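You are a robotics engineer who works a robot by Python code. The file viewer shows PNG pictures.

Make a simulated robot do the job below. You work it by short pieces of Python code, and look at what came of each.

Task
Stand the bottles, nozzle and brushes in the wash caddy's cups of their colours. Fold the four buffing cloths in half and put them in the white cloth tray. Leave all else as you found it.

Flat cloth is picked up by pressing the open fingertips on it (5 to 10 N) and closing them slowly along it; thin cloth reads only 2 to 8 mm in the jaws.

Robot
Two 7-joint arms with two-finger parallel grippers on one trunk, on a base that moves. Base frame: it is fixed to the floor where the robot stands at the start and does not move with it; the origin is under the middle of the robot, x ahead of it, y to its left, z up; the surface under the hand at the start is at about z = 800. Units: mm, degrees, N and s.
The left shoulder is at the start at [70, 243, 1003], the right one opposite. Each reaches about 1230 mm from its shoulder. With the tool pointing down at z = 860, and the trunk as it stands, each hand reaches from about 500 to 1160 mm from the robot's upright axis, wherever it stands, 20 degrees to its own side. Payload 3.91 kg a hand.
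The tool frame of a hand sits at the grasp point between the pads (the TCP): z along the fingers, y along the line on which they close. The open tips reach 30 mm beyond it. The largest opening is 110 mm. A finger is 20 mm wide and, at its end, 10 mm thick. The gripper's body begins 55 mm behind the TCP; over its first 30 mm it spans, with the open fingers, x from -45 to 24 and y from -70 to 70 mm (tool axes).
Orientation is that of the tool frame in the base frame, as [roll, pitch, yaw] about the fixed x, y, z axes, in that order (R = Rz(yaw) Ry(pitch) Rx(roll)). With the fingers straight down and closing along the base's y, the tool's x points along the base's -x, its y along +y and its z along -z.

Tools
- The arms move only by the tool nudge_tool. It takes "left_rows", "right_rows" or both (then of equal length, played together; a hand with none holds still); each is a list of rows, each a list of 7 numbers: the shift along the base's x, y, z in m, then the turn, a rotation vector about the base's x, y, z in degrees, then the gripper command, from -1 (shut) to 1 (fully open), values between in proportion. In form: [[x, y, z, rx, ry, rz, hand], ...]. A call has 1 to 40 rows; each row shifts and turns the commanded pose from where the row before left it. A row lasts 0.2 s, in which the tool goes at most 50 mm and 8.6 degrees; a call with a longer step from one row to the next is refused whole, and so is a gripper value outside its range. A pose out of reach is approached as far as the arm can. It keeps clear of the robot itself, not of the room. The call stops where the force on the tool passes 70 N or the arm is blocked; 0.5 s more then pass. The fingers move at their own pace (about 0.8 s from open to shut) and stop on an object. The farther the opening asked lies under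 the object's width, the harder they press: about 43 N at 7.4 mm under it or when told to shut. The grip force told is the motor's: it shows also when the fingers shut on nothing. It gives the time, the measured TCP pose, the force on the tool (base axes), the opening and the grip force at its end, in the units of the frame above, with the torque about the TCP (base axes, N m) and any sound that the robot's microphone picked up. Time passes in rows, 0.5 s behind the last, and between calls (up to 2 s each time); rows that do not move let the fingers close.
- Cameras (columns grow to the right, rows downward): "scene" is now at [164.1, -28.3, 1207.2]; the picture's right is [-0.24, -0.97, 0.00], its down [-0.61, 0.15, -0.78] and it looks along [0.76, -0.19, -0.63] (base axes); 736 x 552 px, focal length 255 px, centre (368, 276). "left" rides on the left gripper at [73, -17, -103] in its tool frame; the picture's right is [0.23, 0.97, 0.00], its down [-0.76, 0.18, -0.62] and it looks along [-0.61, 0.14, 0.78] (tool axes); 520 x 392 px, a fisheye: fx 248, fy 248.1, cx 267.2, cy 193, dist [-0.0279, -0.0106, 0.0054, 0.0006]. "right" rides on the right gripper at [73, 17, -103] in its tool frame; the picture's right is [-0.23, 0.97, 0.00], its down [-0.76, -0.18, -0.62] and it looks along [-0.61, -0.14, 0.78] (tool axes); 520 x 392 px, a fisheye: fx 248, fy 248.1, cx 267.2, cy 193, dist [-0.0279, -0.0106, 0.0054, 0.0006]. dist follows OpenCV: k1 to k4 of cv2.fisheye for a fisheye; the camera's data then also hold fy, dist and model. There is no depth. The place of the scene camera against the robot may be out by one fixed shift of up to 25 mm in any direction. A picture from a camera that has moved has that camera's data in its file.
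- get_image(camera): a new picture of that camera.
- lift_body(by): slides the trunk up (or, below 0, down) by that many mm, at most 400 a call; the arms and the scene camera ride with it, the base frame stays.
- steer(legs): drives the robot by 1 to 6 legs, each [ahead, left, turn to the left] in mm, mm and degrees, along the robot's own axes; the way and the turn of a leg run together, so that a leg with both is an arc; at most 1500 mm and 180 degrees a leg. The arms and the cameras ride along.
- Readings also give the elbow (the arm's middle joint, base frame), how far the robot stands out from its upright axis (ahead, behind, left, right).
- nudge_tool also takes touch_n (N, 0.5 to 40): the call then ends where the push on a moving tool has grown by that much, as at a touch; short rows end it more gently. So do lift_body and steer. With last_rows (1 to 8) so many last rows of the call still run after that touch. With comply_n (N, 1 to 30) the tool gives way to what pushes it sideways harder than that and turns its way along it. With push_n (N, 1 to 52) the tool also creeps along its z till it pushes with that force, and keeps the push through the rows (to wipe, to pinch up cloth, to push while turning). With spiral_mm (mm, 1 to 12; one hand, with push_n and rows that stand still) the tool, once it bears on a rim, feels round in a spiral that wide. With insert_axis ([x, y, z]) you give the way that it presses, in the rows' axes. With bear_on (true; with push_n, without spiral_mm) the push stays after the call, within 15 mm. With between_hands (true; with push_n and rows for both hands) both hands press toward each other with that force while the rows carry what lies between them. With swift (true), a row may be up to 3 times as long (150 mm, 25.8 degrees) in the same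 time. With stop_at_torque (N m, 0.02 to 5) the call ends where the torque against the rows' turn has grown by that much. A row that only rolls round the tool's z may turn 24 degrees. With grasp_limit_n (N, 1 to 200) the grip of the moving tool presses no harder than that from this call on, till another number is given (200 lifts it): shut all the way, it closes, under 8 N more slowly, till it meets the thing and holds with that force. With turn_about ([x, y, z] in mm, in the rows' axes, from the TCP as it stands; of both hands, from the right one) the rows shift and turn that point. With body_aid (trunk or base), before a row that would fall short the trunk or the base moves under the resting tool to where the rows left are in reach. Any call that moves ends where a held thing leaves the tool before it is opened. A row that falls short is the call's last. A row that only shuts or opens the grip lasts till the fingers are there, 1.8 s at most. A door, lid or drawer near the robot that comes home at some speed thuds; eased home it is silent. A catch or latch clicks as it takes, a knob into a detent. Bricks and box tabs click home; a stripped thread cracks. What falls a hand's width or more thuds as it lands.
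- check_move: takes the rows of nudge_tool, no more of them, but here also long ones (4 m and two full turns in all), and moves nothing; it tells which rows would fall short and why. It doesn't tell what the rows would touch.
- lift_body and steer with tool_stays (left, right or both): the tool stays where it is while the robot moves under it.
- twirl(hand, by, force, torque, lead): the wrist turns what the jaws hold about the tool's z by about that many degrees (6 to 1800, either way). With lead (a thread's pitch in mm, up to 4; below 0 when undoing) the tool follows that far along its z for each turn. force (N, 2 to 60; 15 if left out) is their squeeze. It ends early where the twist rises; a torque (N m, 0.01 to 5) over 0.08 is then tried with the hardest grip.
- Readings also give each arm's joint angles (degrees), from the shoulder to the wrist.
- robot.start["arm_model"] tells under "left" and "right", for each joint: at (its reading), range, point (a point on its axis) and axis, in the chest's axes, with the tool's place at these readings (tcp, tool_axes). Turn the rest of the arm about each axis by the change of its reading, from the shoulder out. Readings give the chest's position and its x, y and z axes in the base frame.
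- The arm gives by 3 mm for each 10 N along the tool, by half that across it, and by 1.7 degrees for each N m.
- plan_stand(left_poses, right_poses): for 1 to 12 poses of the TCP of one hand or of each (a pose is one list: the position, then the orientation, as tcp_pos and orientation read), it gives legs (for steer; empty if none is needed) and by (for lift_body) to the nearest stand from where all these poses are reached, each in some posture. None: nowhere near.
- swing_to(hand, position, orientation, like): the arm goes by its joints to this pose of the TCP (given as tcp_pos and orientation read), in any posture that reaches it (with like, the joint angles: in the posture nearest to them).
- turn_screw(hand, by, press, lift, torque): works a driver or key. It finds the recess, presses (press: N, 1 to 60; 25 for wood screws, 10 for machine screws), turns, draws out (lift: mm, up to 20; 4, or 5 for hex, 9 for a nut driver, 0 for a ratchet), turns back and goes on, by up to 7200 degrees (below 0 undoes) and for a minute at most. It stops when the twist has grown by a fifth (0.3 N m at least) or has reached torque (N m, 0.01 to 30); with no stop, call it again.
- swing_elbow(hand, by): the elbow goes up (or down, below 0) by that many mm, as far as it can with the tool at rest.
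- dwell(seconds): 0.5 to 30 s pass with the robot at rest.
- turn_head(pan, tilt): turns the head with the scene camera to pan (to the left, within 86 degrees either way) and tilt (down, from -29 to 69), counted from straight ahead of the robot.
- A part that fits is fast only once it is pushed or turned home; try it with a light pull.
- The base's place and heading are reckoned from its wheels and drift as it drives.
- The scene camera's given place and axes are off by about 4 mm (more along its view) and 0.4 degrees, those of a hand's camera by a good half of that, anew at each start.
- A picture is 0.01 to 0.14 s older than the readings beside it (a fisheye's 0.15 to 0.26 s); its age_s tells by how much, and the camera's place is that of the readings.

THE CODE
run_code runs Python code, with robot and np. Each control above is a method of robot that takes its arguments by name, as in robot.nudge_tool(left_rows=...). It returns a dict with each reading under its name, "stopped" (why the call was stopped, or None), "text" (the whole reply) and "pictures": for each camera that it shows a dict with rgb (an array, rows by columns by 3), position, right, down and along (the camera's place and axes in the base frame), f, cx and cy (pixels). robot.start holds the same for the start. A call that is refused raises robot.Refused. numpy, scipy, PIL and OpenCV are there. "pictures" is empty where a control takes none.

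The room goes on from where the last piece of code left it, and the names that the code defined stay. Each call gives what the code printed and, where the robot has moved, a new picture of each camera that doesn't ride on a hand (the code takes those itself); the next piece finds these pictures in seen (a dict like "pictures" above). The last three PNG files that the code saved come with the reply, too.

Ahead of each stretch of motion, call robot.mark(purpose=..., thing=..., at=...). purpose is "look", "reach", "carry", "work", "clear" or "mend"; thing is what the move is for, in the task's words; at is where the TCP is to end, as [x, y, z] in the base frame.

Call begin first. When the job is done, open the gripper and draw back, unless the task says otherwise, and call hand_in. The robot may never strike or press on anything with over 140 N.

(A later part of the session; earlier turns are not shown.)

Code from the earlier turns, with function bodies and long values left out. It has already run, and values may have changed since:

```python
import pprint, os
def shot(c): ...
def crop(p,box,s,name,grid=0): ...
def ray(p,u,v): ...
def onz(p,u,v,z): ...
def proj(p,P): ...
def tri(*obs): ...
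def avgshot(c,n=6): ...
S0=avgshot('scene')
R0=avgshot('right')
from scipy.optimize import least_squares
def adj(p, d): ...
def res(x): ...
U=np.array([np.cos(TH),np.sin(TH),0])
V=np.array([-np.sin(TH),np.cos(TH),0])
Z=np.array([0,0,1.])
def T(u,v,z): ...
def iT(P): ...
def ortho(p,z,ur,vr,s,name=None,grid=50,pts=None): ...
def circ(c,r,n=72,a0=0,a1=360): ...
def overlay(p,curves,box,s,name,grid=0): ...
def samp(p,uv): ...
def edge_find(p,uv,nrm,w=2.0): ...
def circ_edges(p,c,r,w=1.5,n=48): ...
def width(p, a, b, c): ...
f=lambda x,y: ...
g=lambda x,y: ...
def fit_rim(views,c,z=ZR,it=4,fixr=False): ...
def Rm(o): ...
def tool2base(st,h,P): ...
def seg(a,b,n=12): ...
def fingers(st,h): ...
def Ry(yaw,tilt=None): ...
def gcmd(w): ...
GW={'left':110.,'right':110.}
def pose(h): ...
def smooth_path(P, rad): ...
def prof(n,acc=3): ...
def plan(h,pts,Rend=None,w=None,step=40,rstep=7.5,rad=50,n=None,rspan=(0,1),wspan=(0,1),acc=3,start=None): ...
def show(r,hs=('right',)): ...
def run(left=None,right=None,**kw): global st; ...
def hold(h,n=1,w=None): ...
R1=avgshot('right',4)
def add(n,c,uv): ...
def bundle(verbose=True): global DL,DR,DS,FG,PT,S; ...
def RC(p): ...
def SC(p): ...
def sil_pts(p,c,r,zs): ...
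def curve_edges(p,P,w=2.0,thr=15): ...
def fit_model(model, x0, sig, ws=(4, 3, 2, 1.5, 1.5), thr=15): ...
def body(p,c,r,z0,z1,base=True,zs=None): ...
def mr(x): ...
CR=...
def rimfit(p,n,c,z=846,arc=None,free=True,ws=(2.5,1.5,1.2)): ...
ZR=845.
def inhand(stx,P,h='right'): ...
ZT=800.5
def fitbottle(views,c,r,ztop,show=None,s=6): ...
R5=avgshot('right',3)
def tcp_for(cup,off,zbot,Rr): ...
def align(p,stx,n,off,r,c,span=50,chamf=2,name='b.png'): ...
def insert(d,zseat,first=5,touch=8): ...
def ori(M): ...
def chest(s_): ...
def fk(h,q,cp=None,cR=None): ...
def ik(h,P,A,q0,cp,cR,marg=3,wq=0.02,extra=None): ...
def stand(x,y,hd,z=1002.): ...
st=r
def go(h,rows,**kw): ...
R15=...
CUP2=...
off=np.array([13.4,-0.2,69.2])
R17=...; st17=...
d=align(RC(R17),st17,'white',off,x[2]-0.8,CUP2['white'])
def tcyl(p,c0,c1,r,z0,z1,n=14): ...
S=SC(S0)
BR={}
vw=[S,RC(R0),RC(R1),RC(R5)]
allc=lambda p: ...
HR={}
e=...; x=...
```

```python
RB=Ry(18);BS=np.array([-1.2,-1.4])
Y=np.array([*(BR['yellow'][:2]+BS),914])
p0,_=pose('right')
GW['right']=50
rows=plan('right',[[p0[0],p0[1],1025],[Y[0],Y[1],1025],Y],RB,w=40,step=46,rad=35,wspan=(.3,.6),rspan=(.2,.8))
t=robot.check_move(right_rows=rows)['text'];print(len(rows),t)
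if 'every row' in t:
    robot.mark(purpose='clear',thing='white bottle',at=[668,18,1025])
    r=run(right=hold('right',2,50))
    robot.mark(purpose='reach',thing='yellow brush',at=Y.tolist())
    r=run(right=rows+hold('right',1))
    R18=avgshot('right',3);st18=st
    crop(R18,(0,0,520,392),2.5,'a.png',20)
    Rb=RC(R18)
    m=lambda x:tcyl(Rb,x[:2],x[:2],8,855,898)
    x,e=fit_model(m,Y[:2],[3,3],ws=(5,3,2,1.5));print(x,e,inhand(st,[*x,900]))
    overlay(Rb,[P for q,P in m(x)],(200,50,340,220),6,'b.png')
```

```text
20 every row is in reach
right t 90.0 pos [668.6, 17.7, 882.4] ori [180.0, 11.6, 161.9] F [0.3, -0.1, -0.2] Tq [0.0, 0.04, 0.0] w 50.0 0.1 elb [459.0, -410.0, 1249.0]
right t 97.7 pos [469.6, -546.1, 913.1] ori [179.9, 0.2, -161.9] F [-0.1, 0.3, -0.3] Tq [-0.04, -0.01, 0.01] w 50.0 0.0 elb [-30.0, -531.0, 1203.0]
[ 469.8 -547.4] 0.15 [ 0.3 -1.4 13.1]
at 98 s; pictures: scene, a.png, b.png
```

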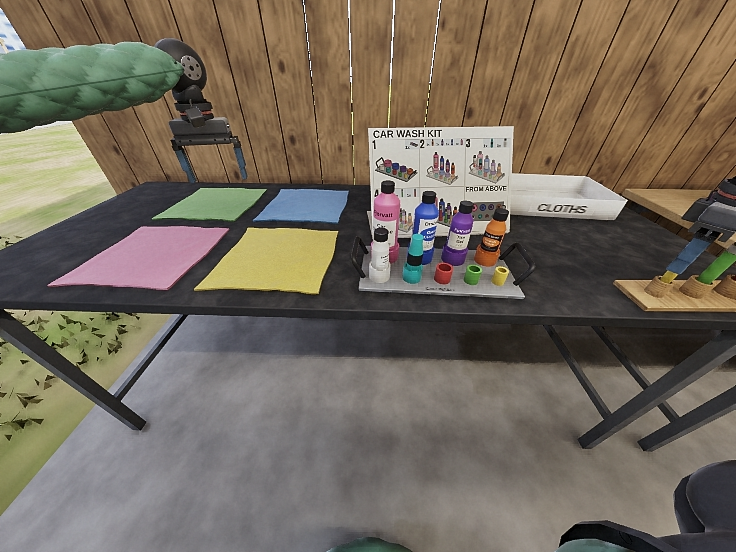

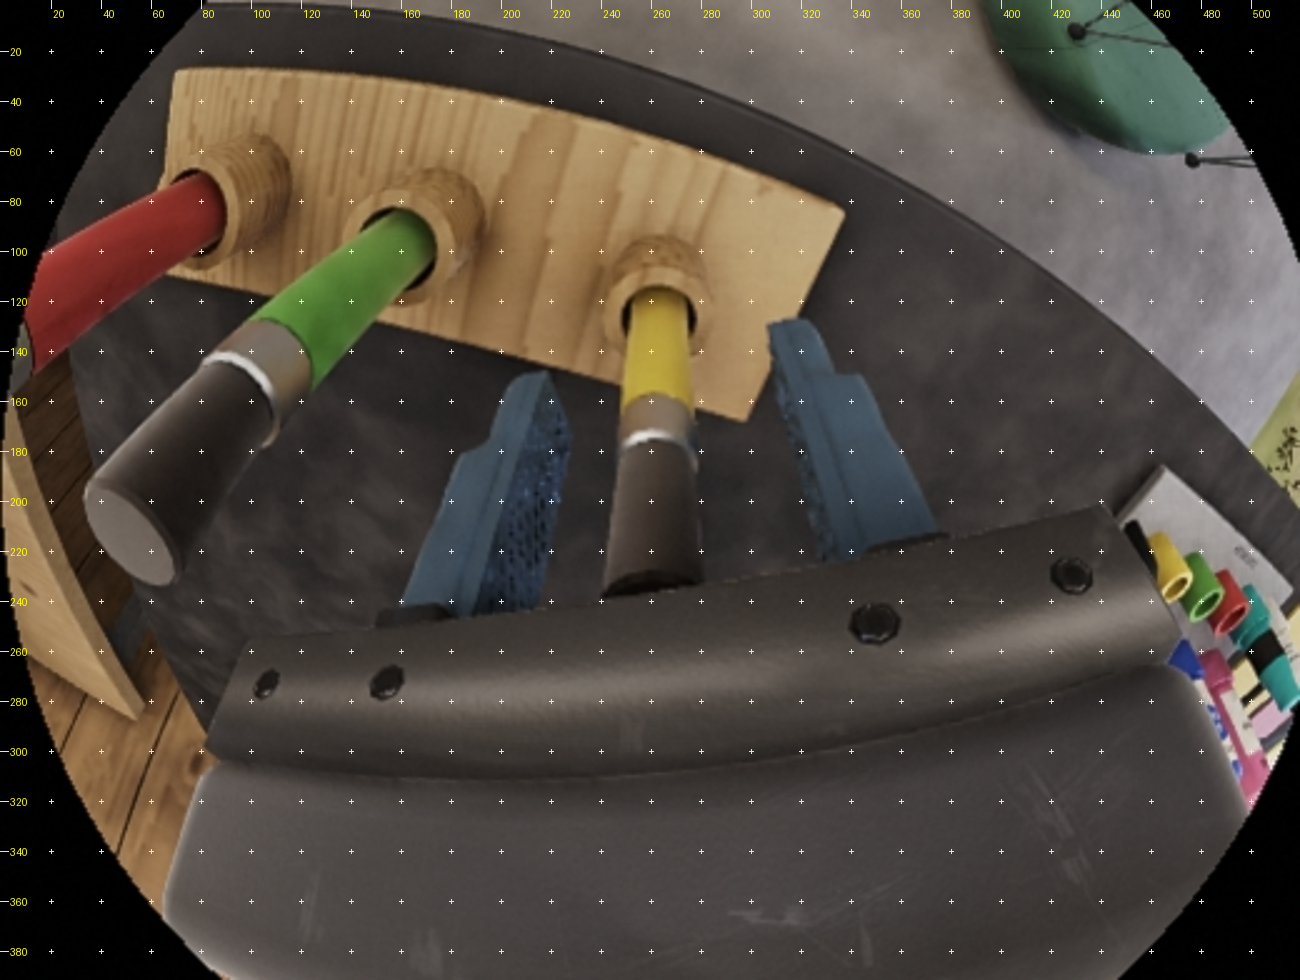

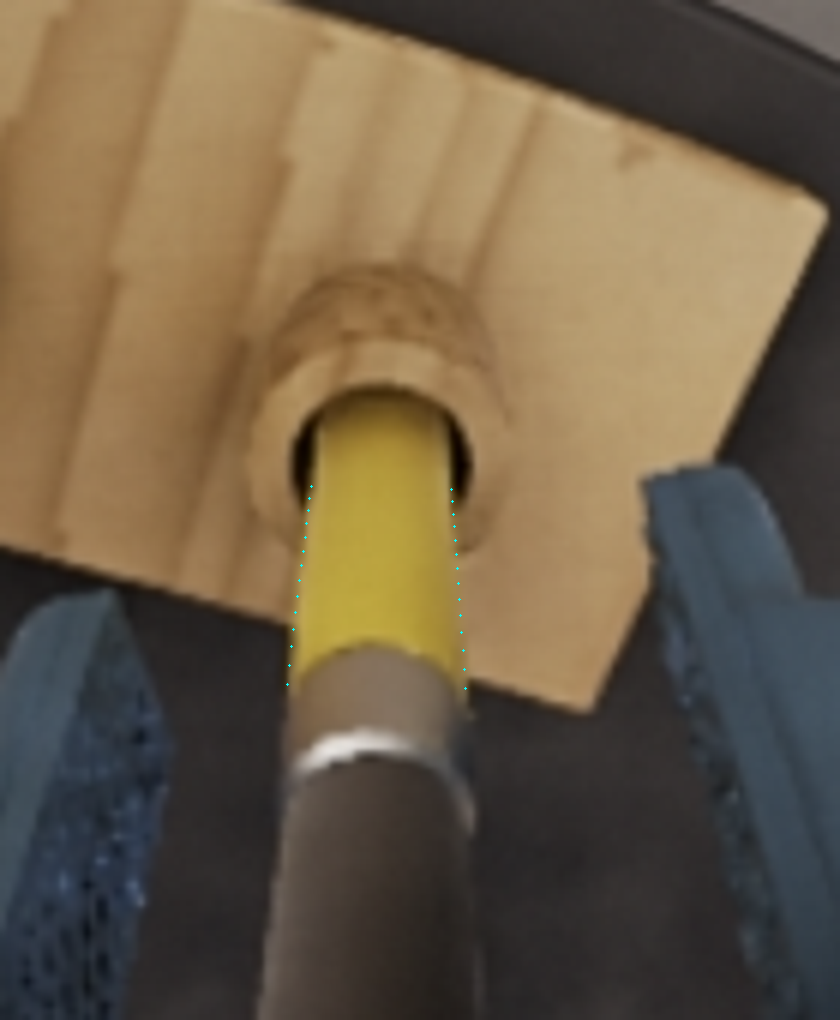

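```python
Rb=RC(R18)
for n,r0 in (('green',10.5),('red',13)):
    m=lambda x:tcyl(Rb,x[:2],x[:2],r0,858,905)
    x,e=fit_model(m,BR[n][:2]+[-1.9,-2.6],[1.5,1.5],ws=(4,3,2,1.5));print(n,x,e,x-BR[n][:2])
dd=RB@np.array([0,-1.2,0])/1000
r=run(right=[[*dd,0,0,0,gcmd(30)]]+hold('right',1,0),grasp_limit_n=25)
R19=avgshot('right',3);st19=st
Rb=RC(R19);m=lambda x:tcyl(Rb,x[:2],x[:2],8,855,880)
x,e=fit_model(m,[469.8,-547.4],[1,1],ws=(3,2,1.5));off=inhand(st,[*x,812.5]);print(x,e,off)
off[0]=0.3
tg=tcp_for(CUP2['yellow'],off,ZR+11,RB);print(tg)
robot.mark(purpose='carry',thing='yellow brush',at=[*tg[:2],913])
p0,_=pose('right')
rows=plan('right',[[p0[0],p0[1],1005],[tg[0],tg[1],1005],tg],RB,step=40,rad=[40,35])
r=go('right',rows+hold('right',1))
if r:
    R20=avgshot('right',3);st20=st
    crop(R20,(0,0,520,392),2.5,'a.png',20)
    d=align(RC(R20),st20,'yellow',off,8,CUP2['yellow'],chamf=1.5)
```

```text
green [ 449.8 -624.9] 0.12 [-1.9 -2. ]
red [ 429.8 -701.9] 0.12 [-1.8 -2.2]
right t 99.6 pos [471.0, -547.2, 913.6] ori [180.0, 0.0, -161.9] F [0.3, 0.4, 1.0] Tq [0.03, 0.07, 0.01] w 15.2 24.8 elb [-28.0, -532.0, 1203.0]
[ 475.2 -547.1] 0.32 [ -4.   -1.2 101.1]
[ 583.4 -237.5  957.1]
right t 103.2 pos [583.2, -237.0, 956.6] ori [-179.8, 0.2, -162.0] F [0.7, 0.1, -0.3] Tq [-0.02, 0.09, 0.01] w 15.2 25.2 elb [184.0, -536.0, 1245.0]
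pred base [ 583.7 -238.5  855.5] seen base [ 583.4 -237.4] 0.14 cup [ 584.2 -239.3] 0.12 cup-base [ 0.8 -1.9]
at 103 s; pictures: scene, a.png, b.png
```

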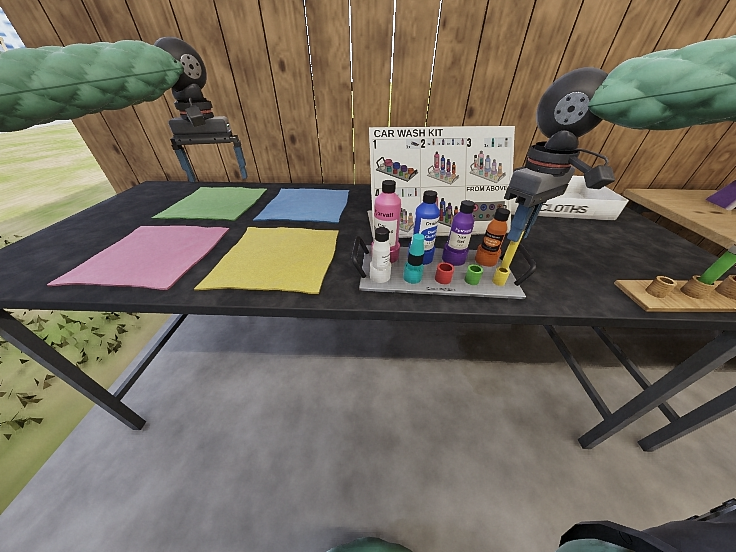

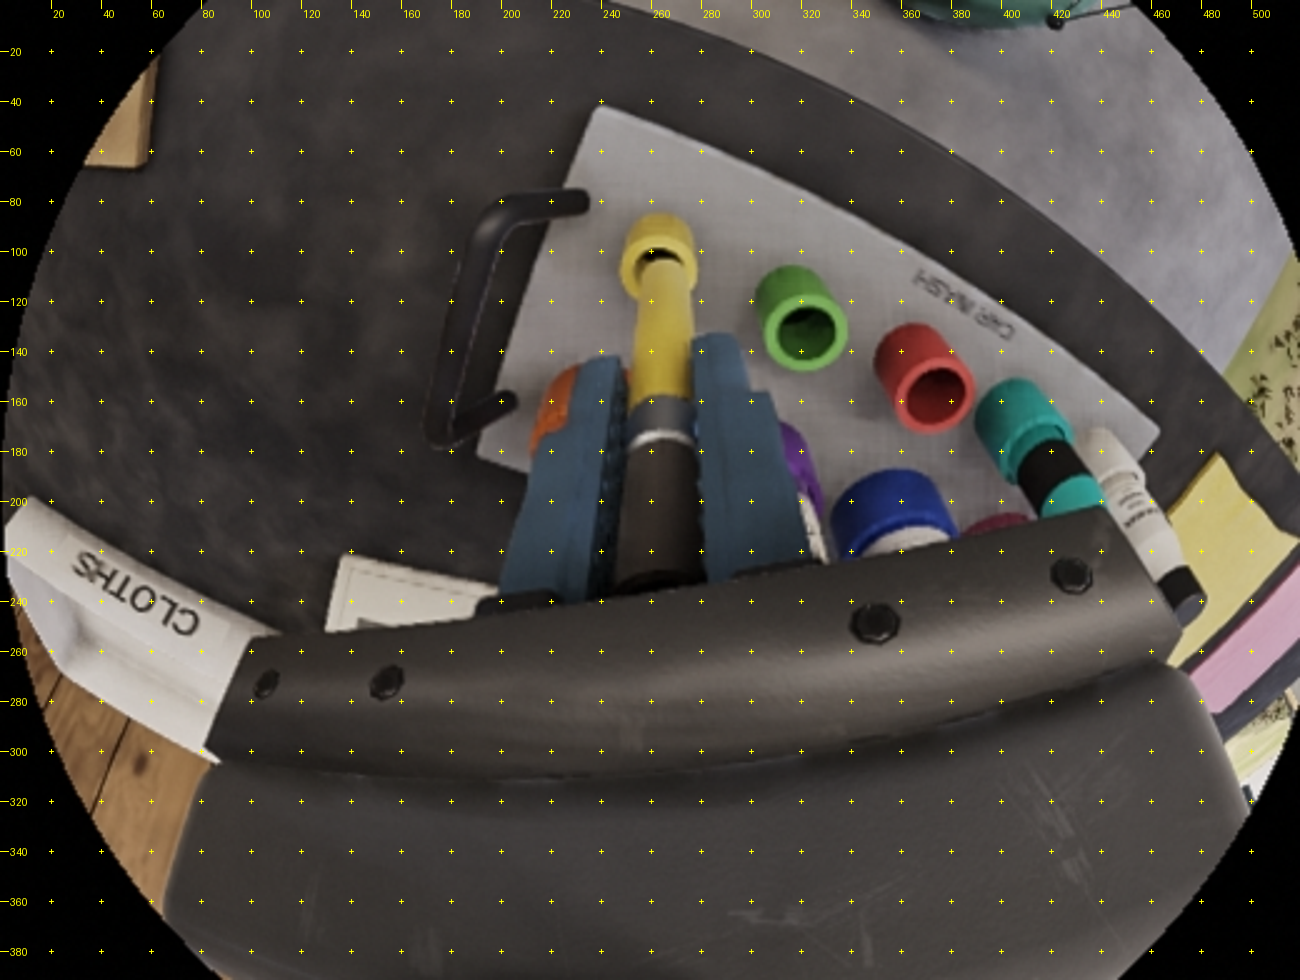

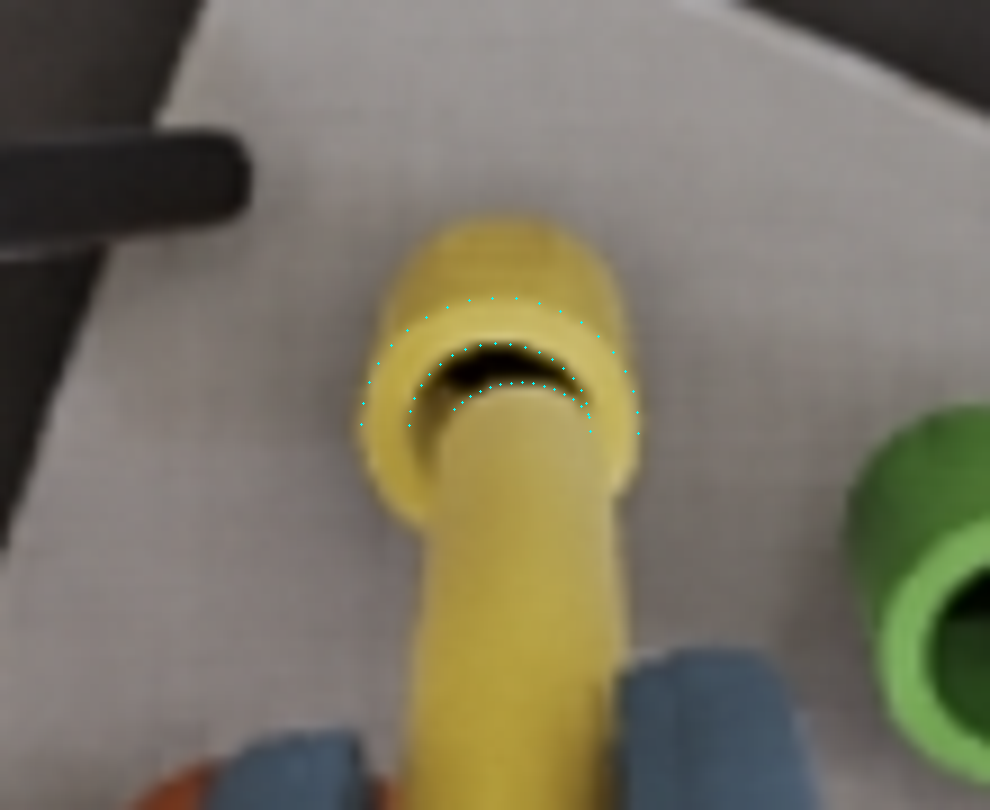

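```python
r=insert(d[0],913.6,touch=6)
R21=avgshot('right',2);crop(R21,(170,40,400,230),4,'a.png',20)
Rc=RC(R20)
for n in ('green','red'):
    x,e=rimfit(Rc,n,CUP2[n],z=ZR,free=False,ws=(4,2.5,1.5,1.2));print(n,x,e,x[:2]-CUP2[n]);CUP2[n]=x[:2]
```

```text
right t 105.9 pos [584.3, -239.6, 913.5] ori [-179.8, 0.2, -162.0] F [0.3, 0.0, -0.5] Tq [-0.02, 0.05, 0.0] w 15.2 24.9 elb [196.0, -541.0, 1232.0]
STOPPED stopped in row 7 (right hand): the force on the tool changed by as much as was asked; the commanded pose now lies on the row's line, as far along as the tool got
above seat -0.1
green [ 603.1 -182.4   11.3   16. ] 0.1 [ 0.8 -0.6]
red [ 623.6 -120.8   13.8   18.5] 0.09 [ 0.8 -0.6]
at 106 s; pictures: scene, a.png
```

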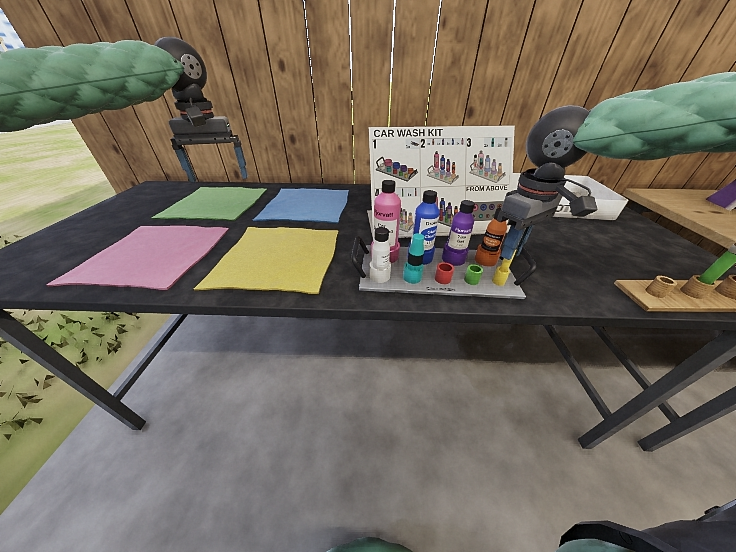

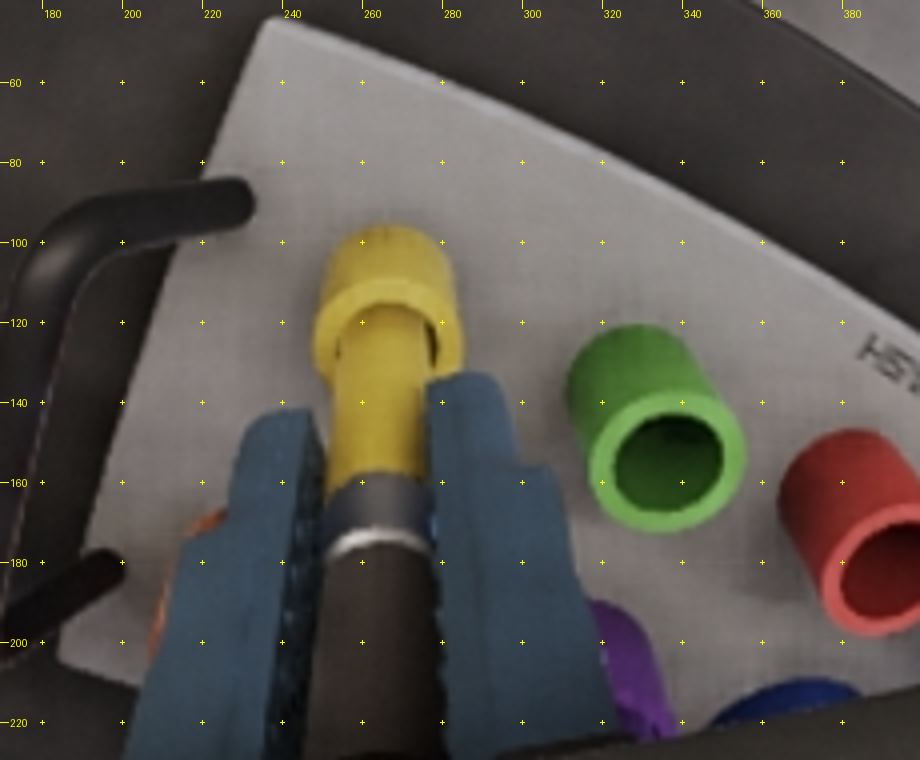

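```python
def brush(n,xy,zg,r0,prev,zup):
    global R22,st22,d,off
    p0,_=pose('right');G=np.array([*xy,zg]);GW['right']=44
    rows=plan('right',[[p0[0],p0[1],zup],[G[0],G[1],zup],G],RB,step=44,rad=35)
    t=robot.check_move(right_rows=rows)['text'];print(len(rows),t)
    if 'every row' not in t: return
    robot.mark(purpose='clear',thing=prev+' brush',at=[p0[0],p0[1],zup])
    r=run(right=hold('right',2,44))
    robot.mark(purpose='reach',thing=n+' brush',at=G.tolist())
    r=run(right=rows+hold('right',1)+hold('right',1,0),grasp_limit_n=25)
    if r['stopped'] or abs(r['right_width']-2*r0)>3: print('CHECK');return
    crop(avgshot('right',2),(100,0,440,260),3,'c.png',20)
    off=np.array([0,0,st['right_tcp_pos'][2]-812.5])
    tg=tcp_for(CUP2[n],off,ZR+11,RB);print(tg);a=iT(tg)
    robot.mark(purpose='carry',thing=n+' brush',at=[*tg[:2],zg])
    p0,_=pose('right');zc=zg+88
    rows=plan('right',[[p0[0],p0[1],zc],T(578,-100,zc),T(578,a[1]-12,zc),[tg[0],tg[1],zc-12],tg],RB,step=42,rad=[40,60,25,18])
    r=go('right',rows+hold('right',1))
    if r:
        R22=avgshot('right',3);st22=st
        crop(R22,(0,0,520,392),2.5,'a.png',20)
        d=align(RC(R22),st22,n,off,r0,CUP2[n],chamf=1.5)
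brush('green',(449.9,-624.7),929,10.5,'yellow',1035)
```

```text
16 every row is in reach
right t 106.8 pos [584.1, -239.1, 913.1] ori [-179.9, 0.2, -162.0] F [0.2, -0.3, -0.5] Tq [0.03, 0.03, 0.01] w 44.0 0.0 elb [196.0, -541.0, 1232.0]
right t 111.7 pos [449.3, -624.8, 928.6] ori [179.7, 0.0, -162.0] F [0.3, 0.2, -0.2] Tq [-0.04, 0.04, -0.01] w 20.4 23.5 elb [-44.0, -528.0, 1196.0]
[ 603.1 -182.4  972.1]
right t 115.7 pos [603.2, -182.1, 972.7] ori [180.0, -0.1, -162.0] F [0.1, 0.3, -0.4] Tq [-0.04, 0.03, 0.0] w 20.4 22.5 elb [227.0, -491.0, 1309.0]
pred base [ 603.  -182.2  856.6] seen base [ 604.4 -181.6] 0.14 cup [ 603.6 -182. ] 0.08 cup-base [-0.8 -0.4]
at 116 s; pictures: scene, c.png, a.png, b.png
```

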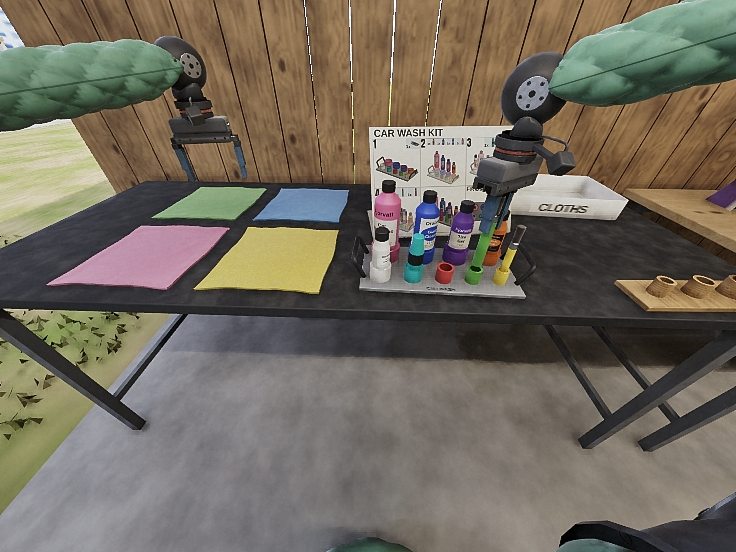

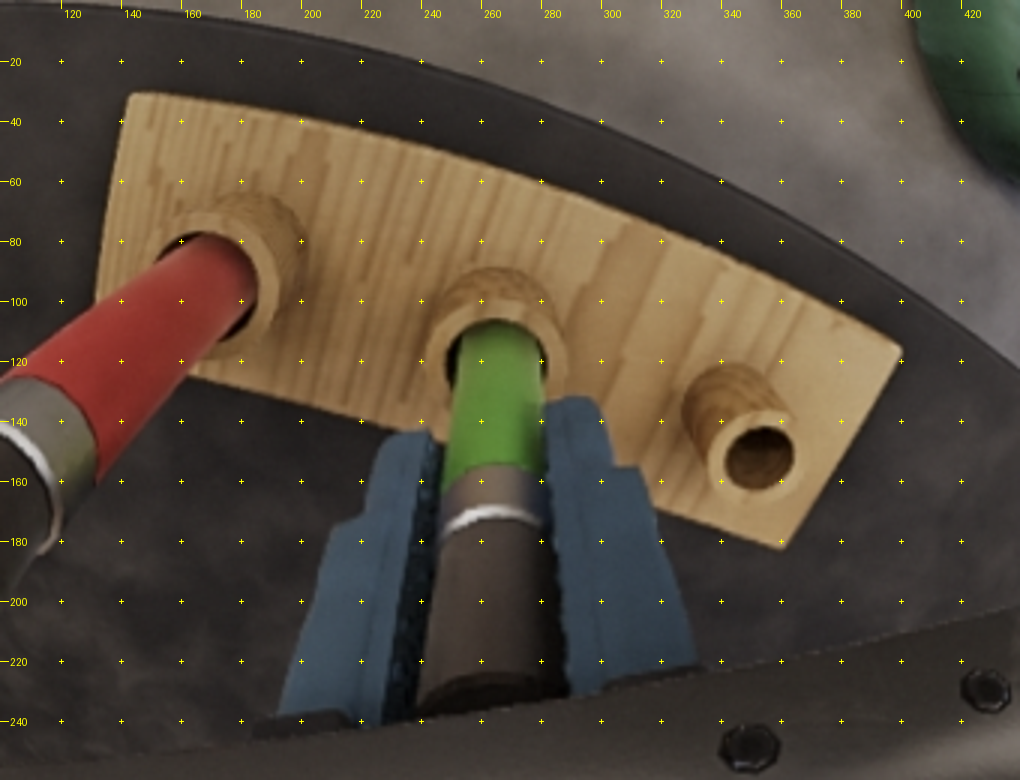

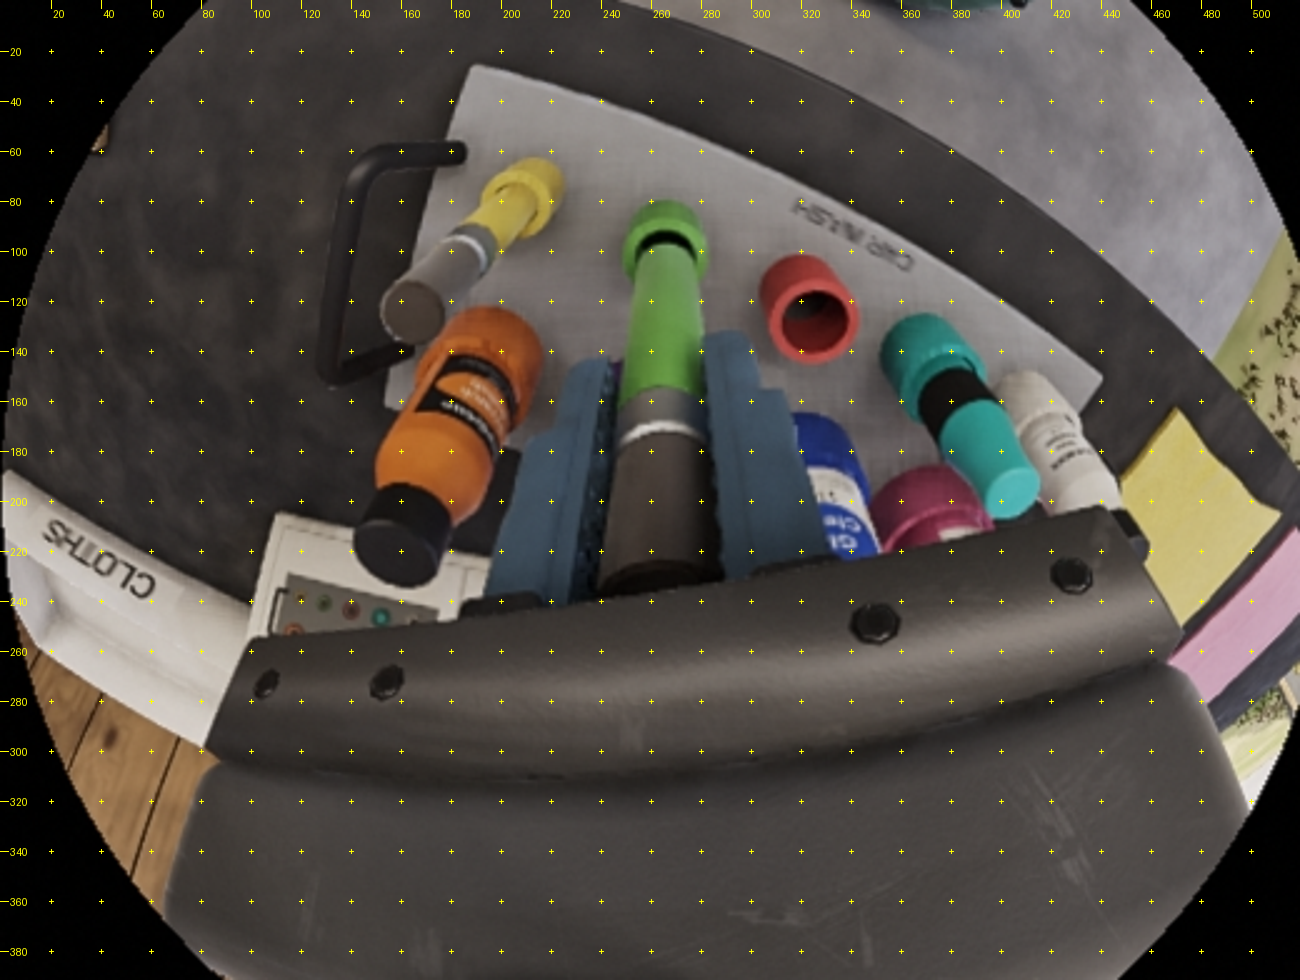

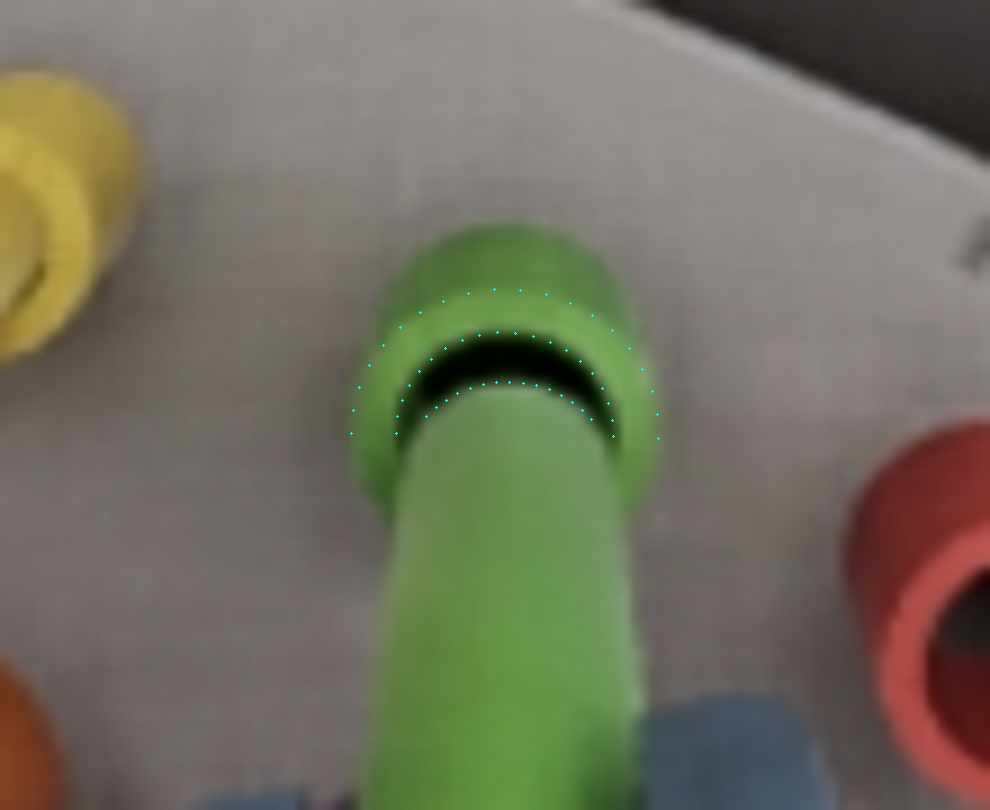

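```python
r=insert(d[0],928.6,touch=6)
if abs(r['right_tcp_pos'][2]-928.6)<2:
    x,e=rimfit(RC(R22),'red',CUP2['red'],z=ZR,free=False);print(x,e);CUP2['red']=x[:2]
    brush('red',(430.0,-702.2),942,13,'green',1050)
```

```text
right t 118.4 pos [602.6, -182.5, 928.4] ori [180.0, 0.0, -162.0] F [0.8, 0.4, 1.7] Tq [-0.01, 0.0, 0.01] w 20.4 22.5 elb [243.0, -494.0, 1299.0]
STOPPED stopped in row 7 (right hand): the force on the tool changed by as much as was asked; the commanded pose now lies on the row's line, as far along as the tool got
above seat -0.2
[ 624.2 -120.3   13.8   18.5] 0.1
20 every row is in reach
right t 119.1 pos [602.3, -182.2, 928.2] ori [179.9, 0.0, -162.0] F [0.3, 0.0, -0.3] Tq [-0.01, 0.04, 0.0] w 44.0 0.0 elb [243.0, -494.0, 1299.0]
right t 124.6 pos [430.5, -702.4, 941.5] ori [-179.8, -0.1, -162.1] F [0.3, 0.0, 0.1] Tq [-0.01, 0.06, 0.0] w 25.2 22.0 elb [-47.0, -533.0, 1183.0]
[ 624.2 -120.3  985. ]
right t 129.4 pos [623.5, -119.5, 985.4] ori [-179.8, 0.0, -162.1] F [0.5, -0.2, -0.5] Tq [0.02, 0.08, 0.0] w 25.2 25.7 elb [274.0, -448.0, 1345.0]
pred base [ 623.6 -119.9  856.4] seen base [ 624.7 -119.3] 0.09 cup [ 624.1 -119.9] 0.08 cup-base [-0.6 -0.6]
at 129 s; pictures: scene, c.png, a.png, b.png
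```

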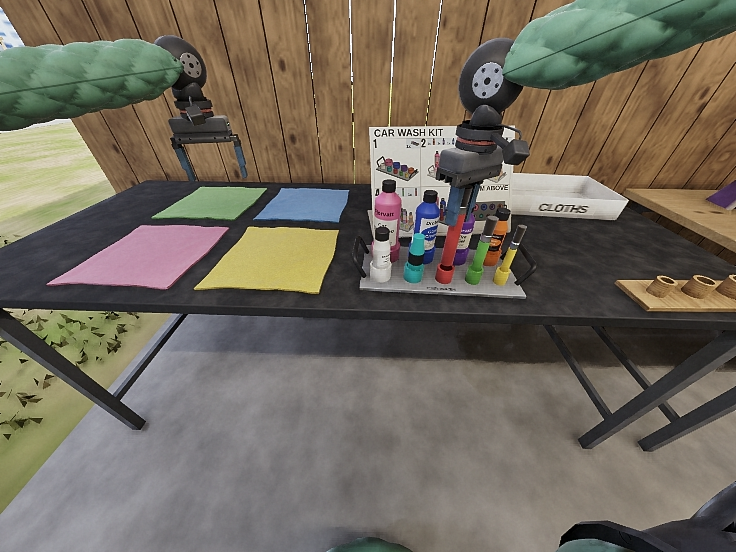

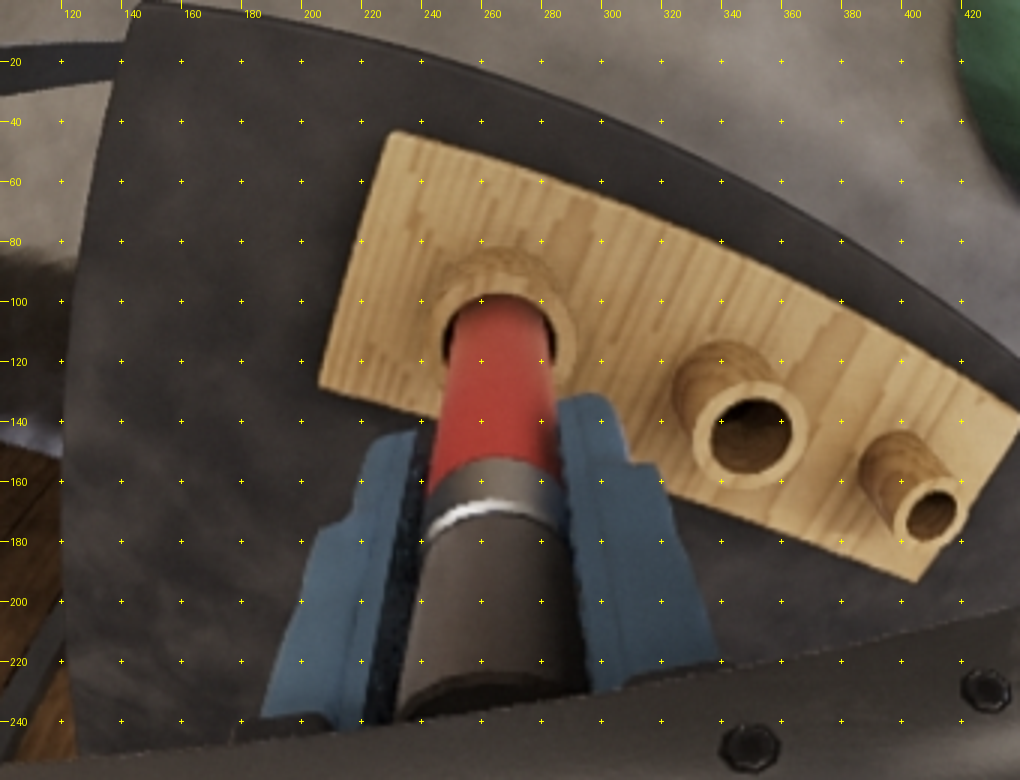

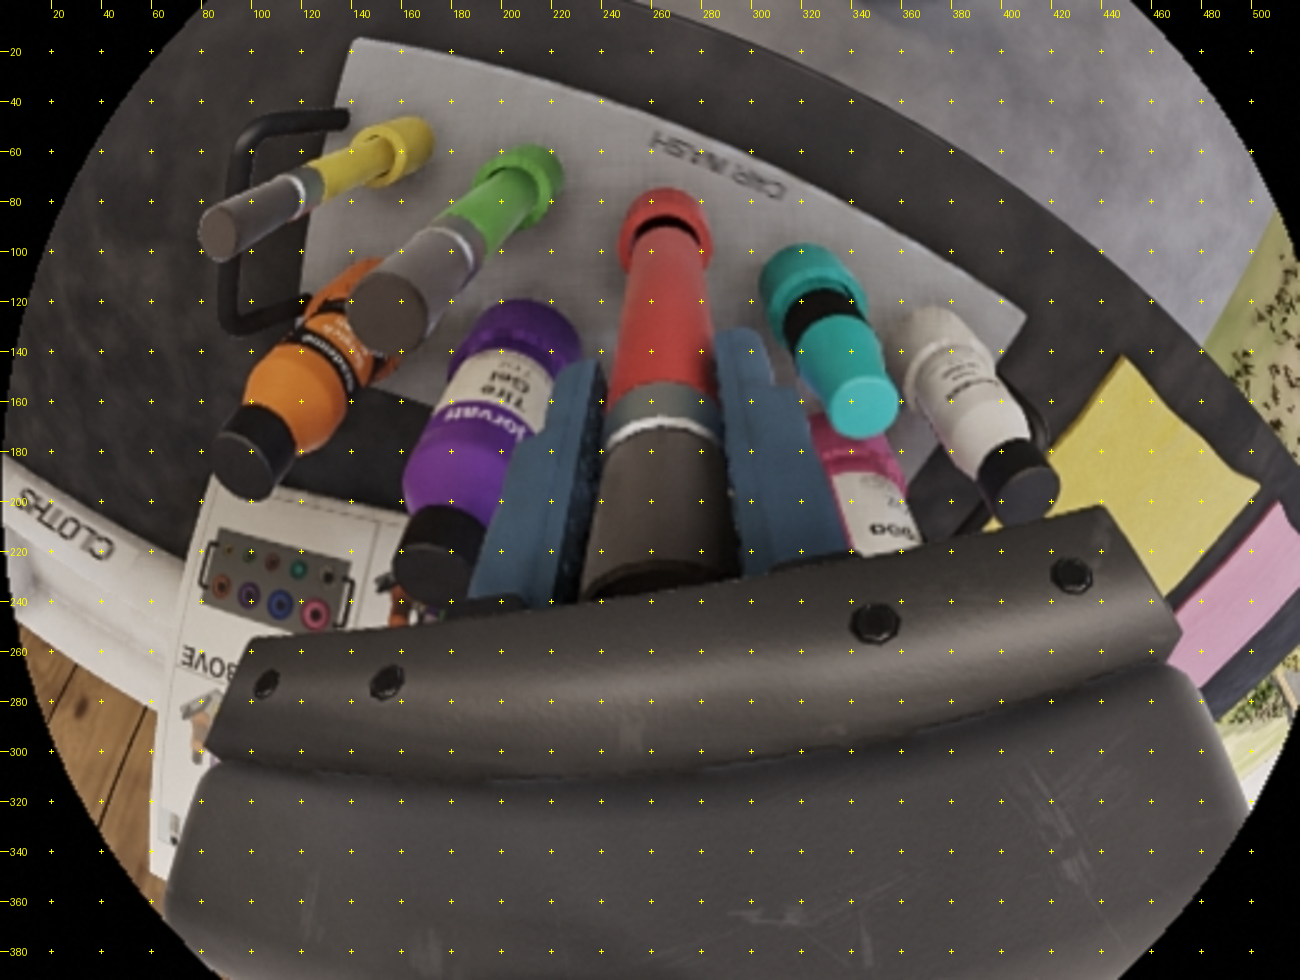

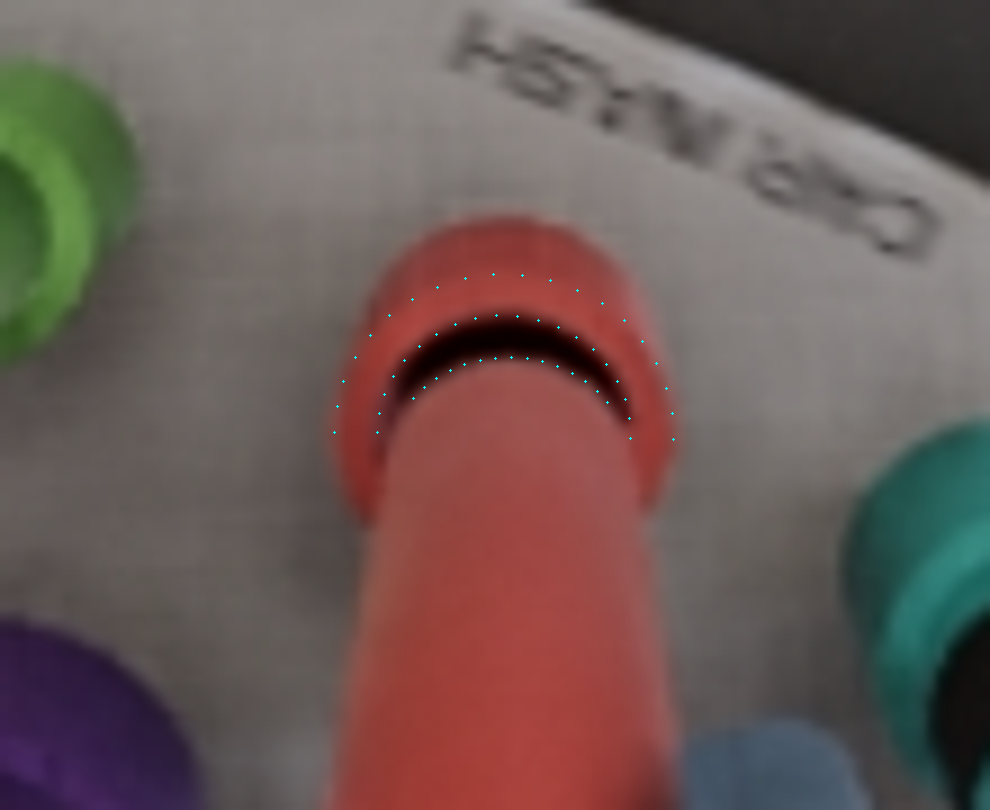

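```python
r=insert(d[0],941.5,touch=6)
S2=SC(avgshot('scene',4))
ortho(S2,804,(480,1320),(250,1150),1.4,'a.png',50)
print(st['text'])
```

```text
right t 132.0 pos [623.3, -120.9, 941.3] ori [-179.9, 0.0, -162.1] F [-0.1, 0.3, -0.2] Tq [-0.01, 0.03, 0.0] w 25.2 25.2 elb [293.0, -449.0, 1337.0]
STOPPED stopped in row 7 (right hand): the force on the tool changed by as much as was asked; the commanded pose now lies on the row's line, as far along as the tool got
above seat -0.2
t: 132.0
left_tcp_pos: [950.7, 362.6, 1001.7]
left_orientation: [179.8, -0.1, 179.9]
left_force: [0.4, 0.4, 0.0]
left_wrist_torque: [-0.06, 0.05, 0.01]
left_width: 109.9
left_grasp_force: 0.2
left_joint angles: [106.0, 34.5, -93.4, 82.0, 101.9, -97.2, 47.8]
left_elbow: [583.0, 706.0, 1128.0]
right_tcp_pos: [623.3, -120.9, 941.3]
right_orientation: [-179.9, 0.0, -162.1]
right_force: [-0.1, 0.3, -0.2]
right_wrist_torque: [-0.01, 0.03, 0.0]
right_width: 25.2
right_grasp_force: 25.2
right_joint angles: [-20.5, 131.6, 23.8, 130.5, 119.2, -64.2, 32.2]
right_elbow: [293.0, -449.0, 1337.0]
right joints allow a turn about the tool's z of: [150.0, -210.0]
trunk travel left (down, up): [-447.0, 493.0]
robot x, y, heading: [62.0, 188.1, -0.1]
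stands out: [950.0, 270.0, 600.0, 740.0]
chest position: [71.4, 187.8, 1001.2]
chest axes: [[1.0, -0.0017, -0.009], [0.0017, 1.0, 0.0011], [0.009, -0.0011, 1.0]]
head pan, tilt: [-14.1, 38.2]
stopped in row 7 (right hand): the force on the tool changed by as much as was asked; the commanded pose now lies on the row's line, as far along as the tool got
at 132 s; pictures: scene, a.png
```

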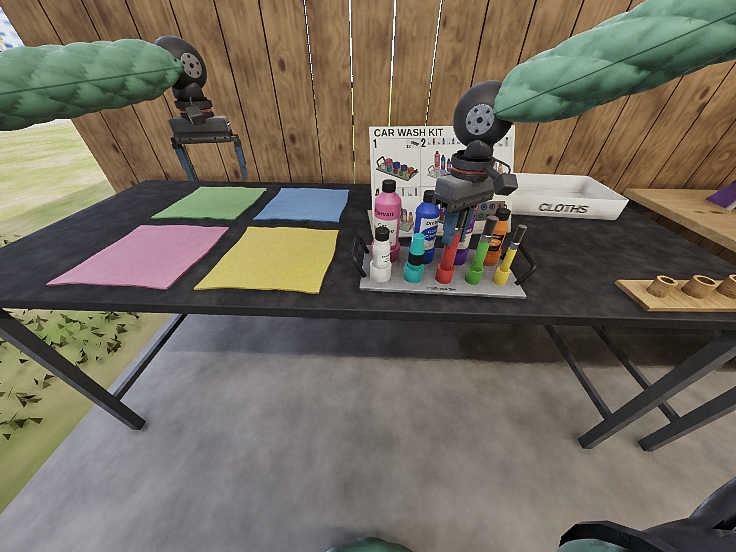

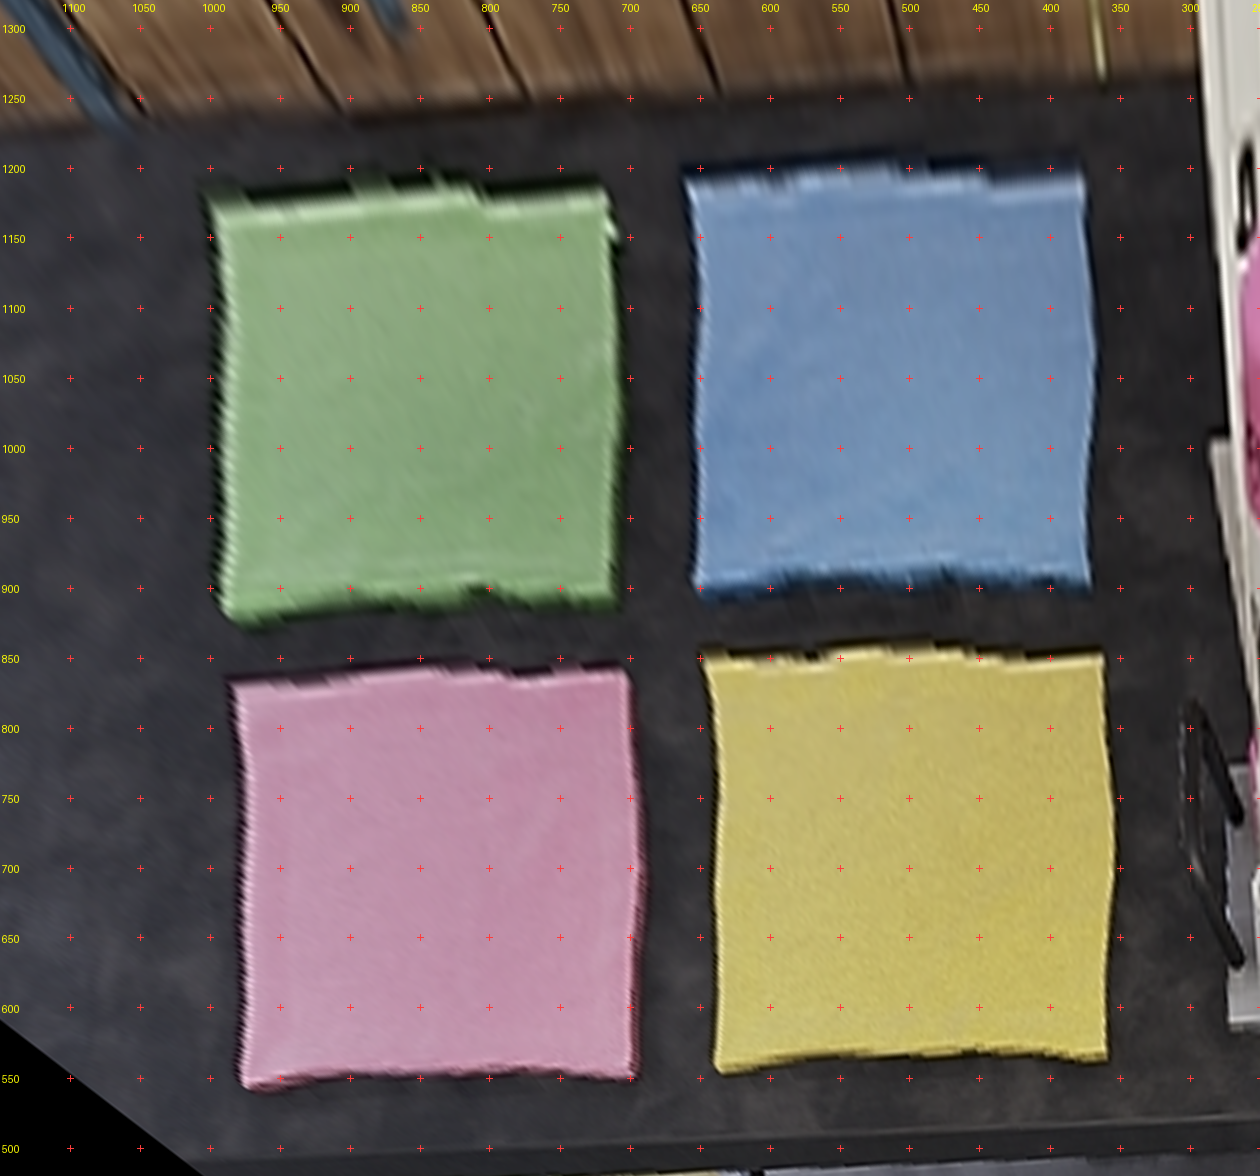

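```python
S=SC(S0)
best=[]
for u0 in range(1250,1600,10):
  for sl in (0,-0.047,-0.1,0.05):
    vs,zs=np.meshgrid(np.arange(-350,250,3.),np.arange(1120,1280,3.))
    P=((u0+sl*vs)[...,None]*U+vs[...,None]*V+zs[...,None]*Z).reshape(-1,3)
    a=samp(S,proj(S,P)).mean(-1);Sx=S_=SC(seen['scene']) if False else S2
    b=samp(S2,proj(S2,P)).mean(-1);uv=proj(S2,P);ok=(uv[:,0]<445)&(proj(S,P)[:,0]<490)
    best.append((round(float(np.corrcoef(a[ok],b[ok])[0,1]),3),u0,sl))
print(sorted(best)[::-1][:6])
for n,uv in dict(footR=(535,440),footWood=(595,443),footL=(97,420)).items(): print(n,iT(onz(S,*uv,0)))
print('footL2',iT(onz(S2,137,425,0)),'footR2',iT(onz(S2,585,444,0)),iT(onz(S2,645,447,0)))
for n,uv in dict(edgeR=(728,317),edgeM=(368,307.5),edgeL=(20,296),farL=(105,179)).items(): print(n,iT(onz(S,*uv,ZT)))
a=tri((S,578,186.5),(S2,628,189));print('wood far-left',iT(a[0]),a[1]);print(iT(onz(S,736,287,a[0][2])))
crop(S2,(0,0,736,552),2,'a.png')
```

```text
[(0.691, 1310, -0.047), (0.659, 1320, -0.1), (0.655, 1300, 0), (0.599, 1310, 0), (0.586, 1300, 0.05), (0.581, 1290, 0.05)]
footR [ 613.  -640.9    0. ]
footWood [ 620.8 -882.4    0. ]
footL [ 545.8 1220.3    0. ]
footL2 [ 541.3 1229.7    0. ] footR2 [ 611.7 -641.3    0. ] [ 619.  -879.4    0. ]
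edgeR [ 566.7 -677.1  800.5]
edgeM [534.1  49.9 800.5]
edgeL [507.4 800.2 800.5]
farL [1233.7 1283.1  800.5]
wood far-left [1265.3 -755.   820.4] [2.1, 2.1]
[ 642.2 -748.9  820.4]
at 132 s; pictures: a.png
```

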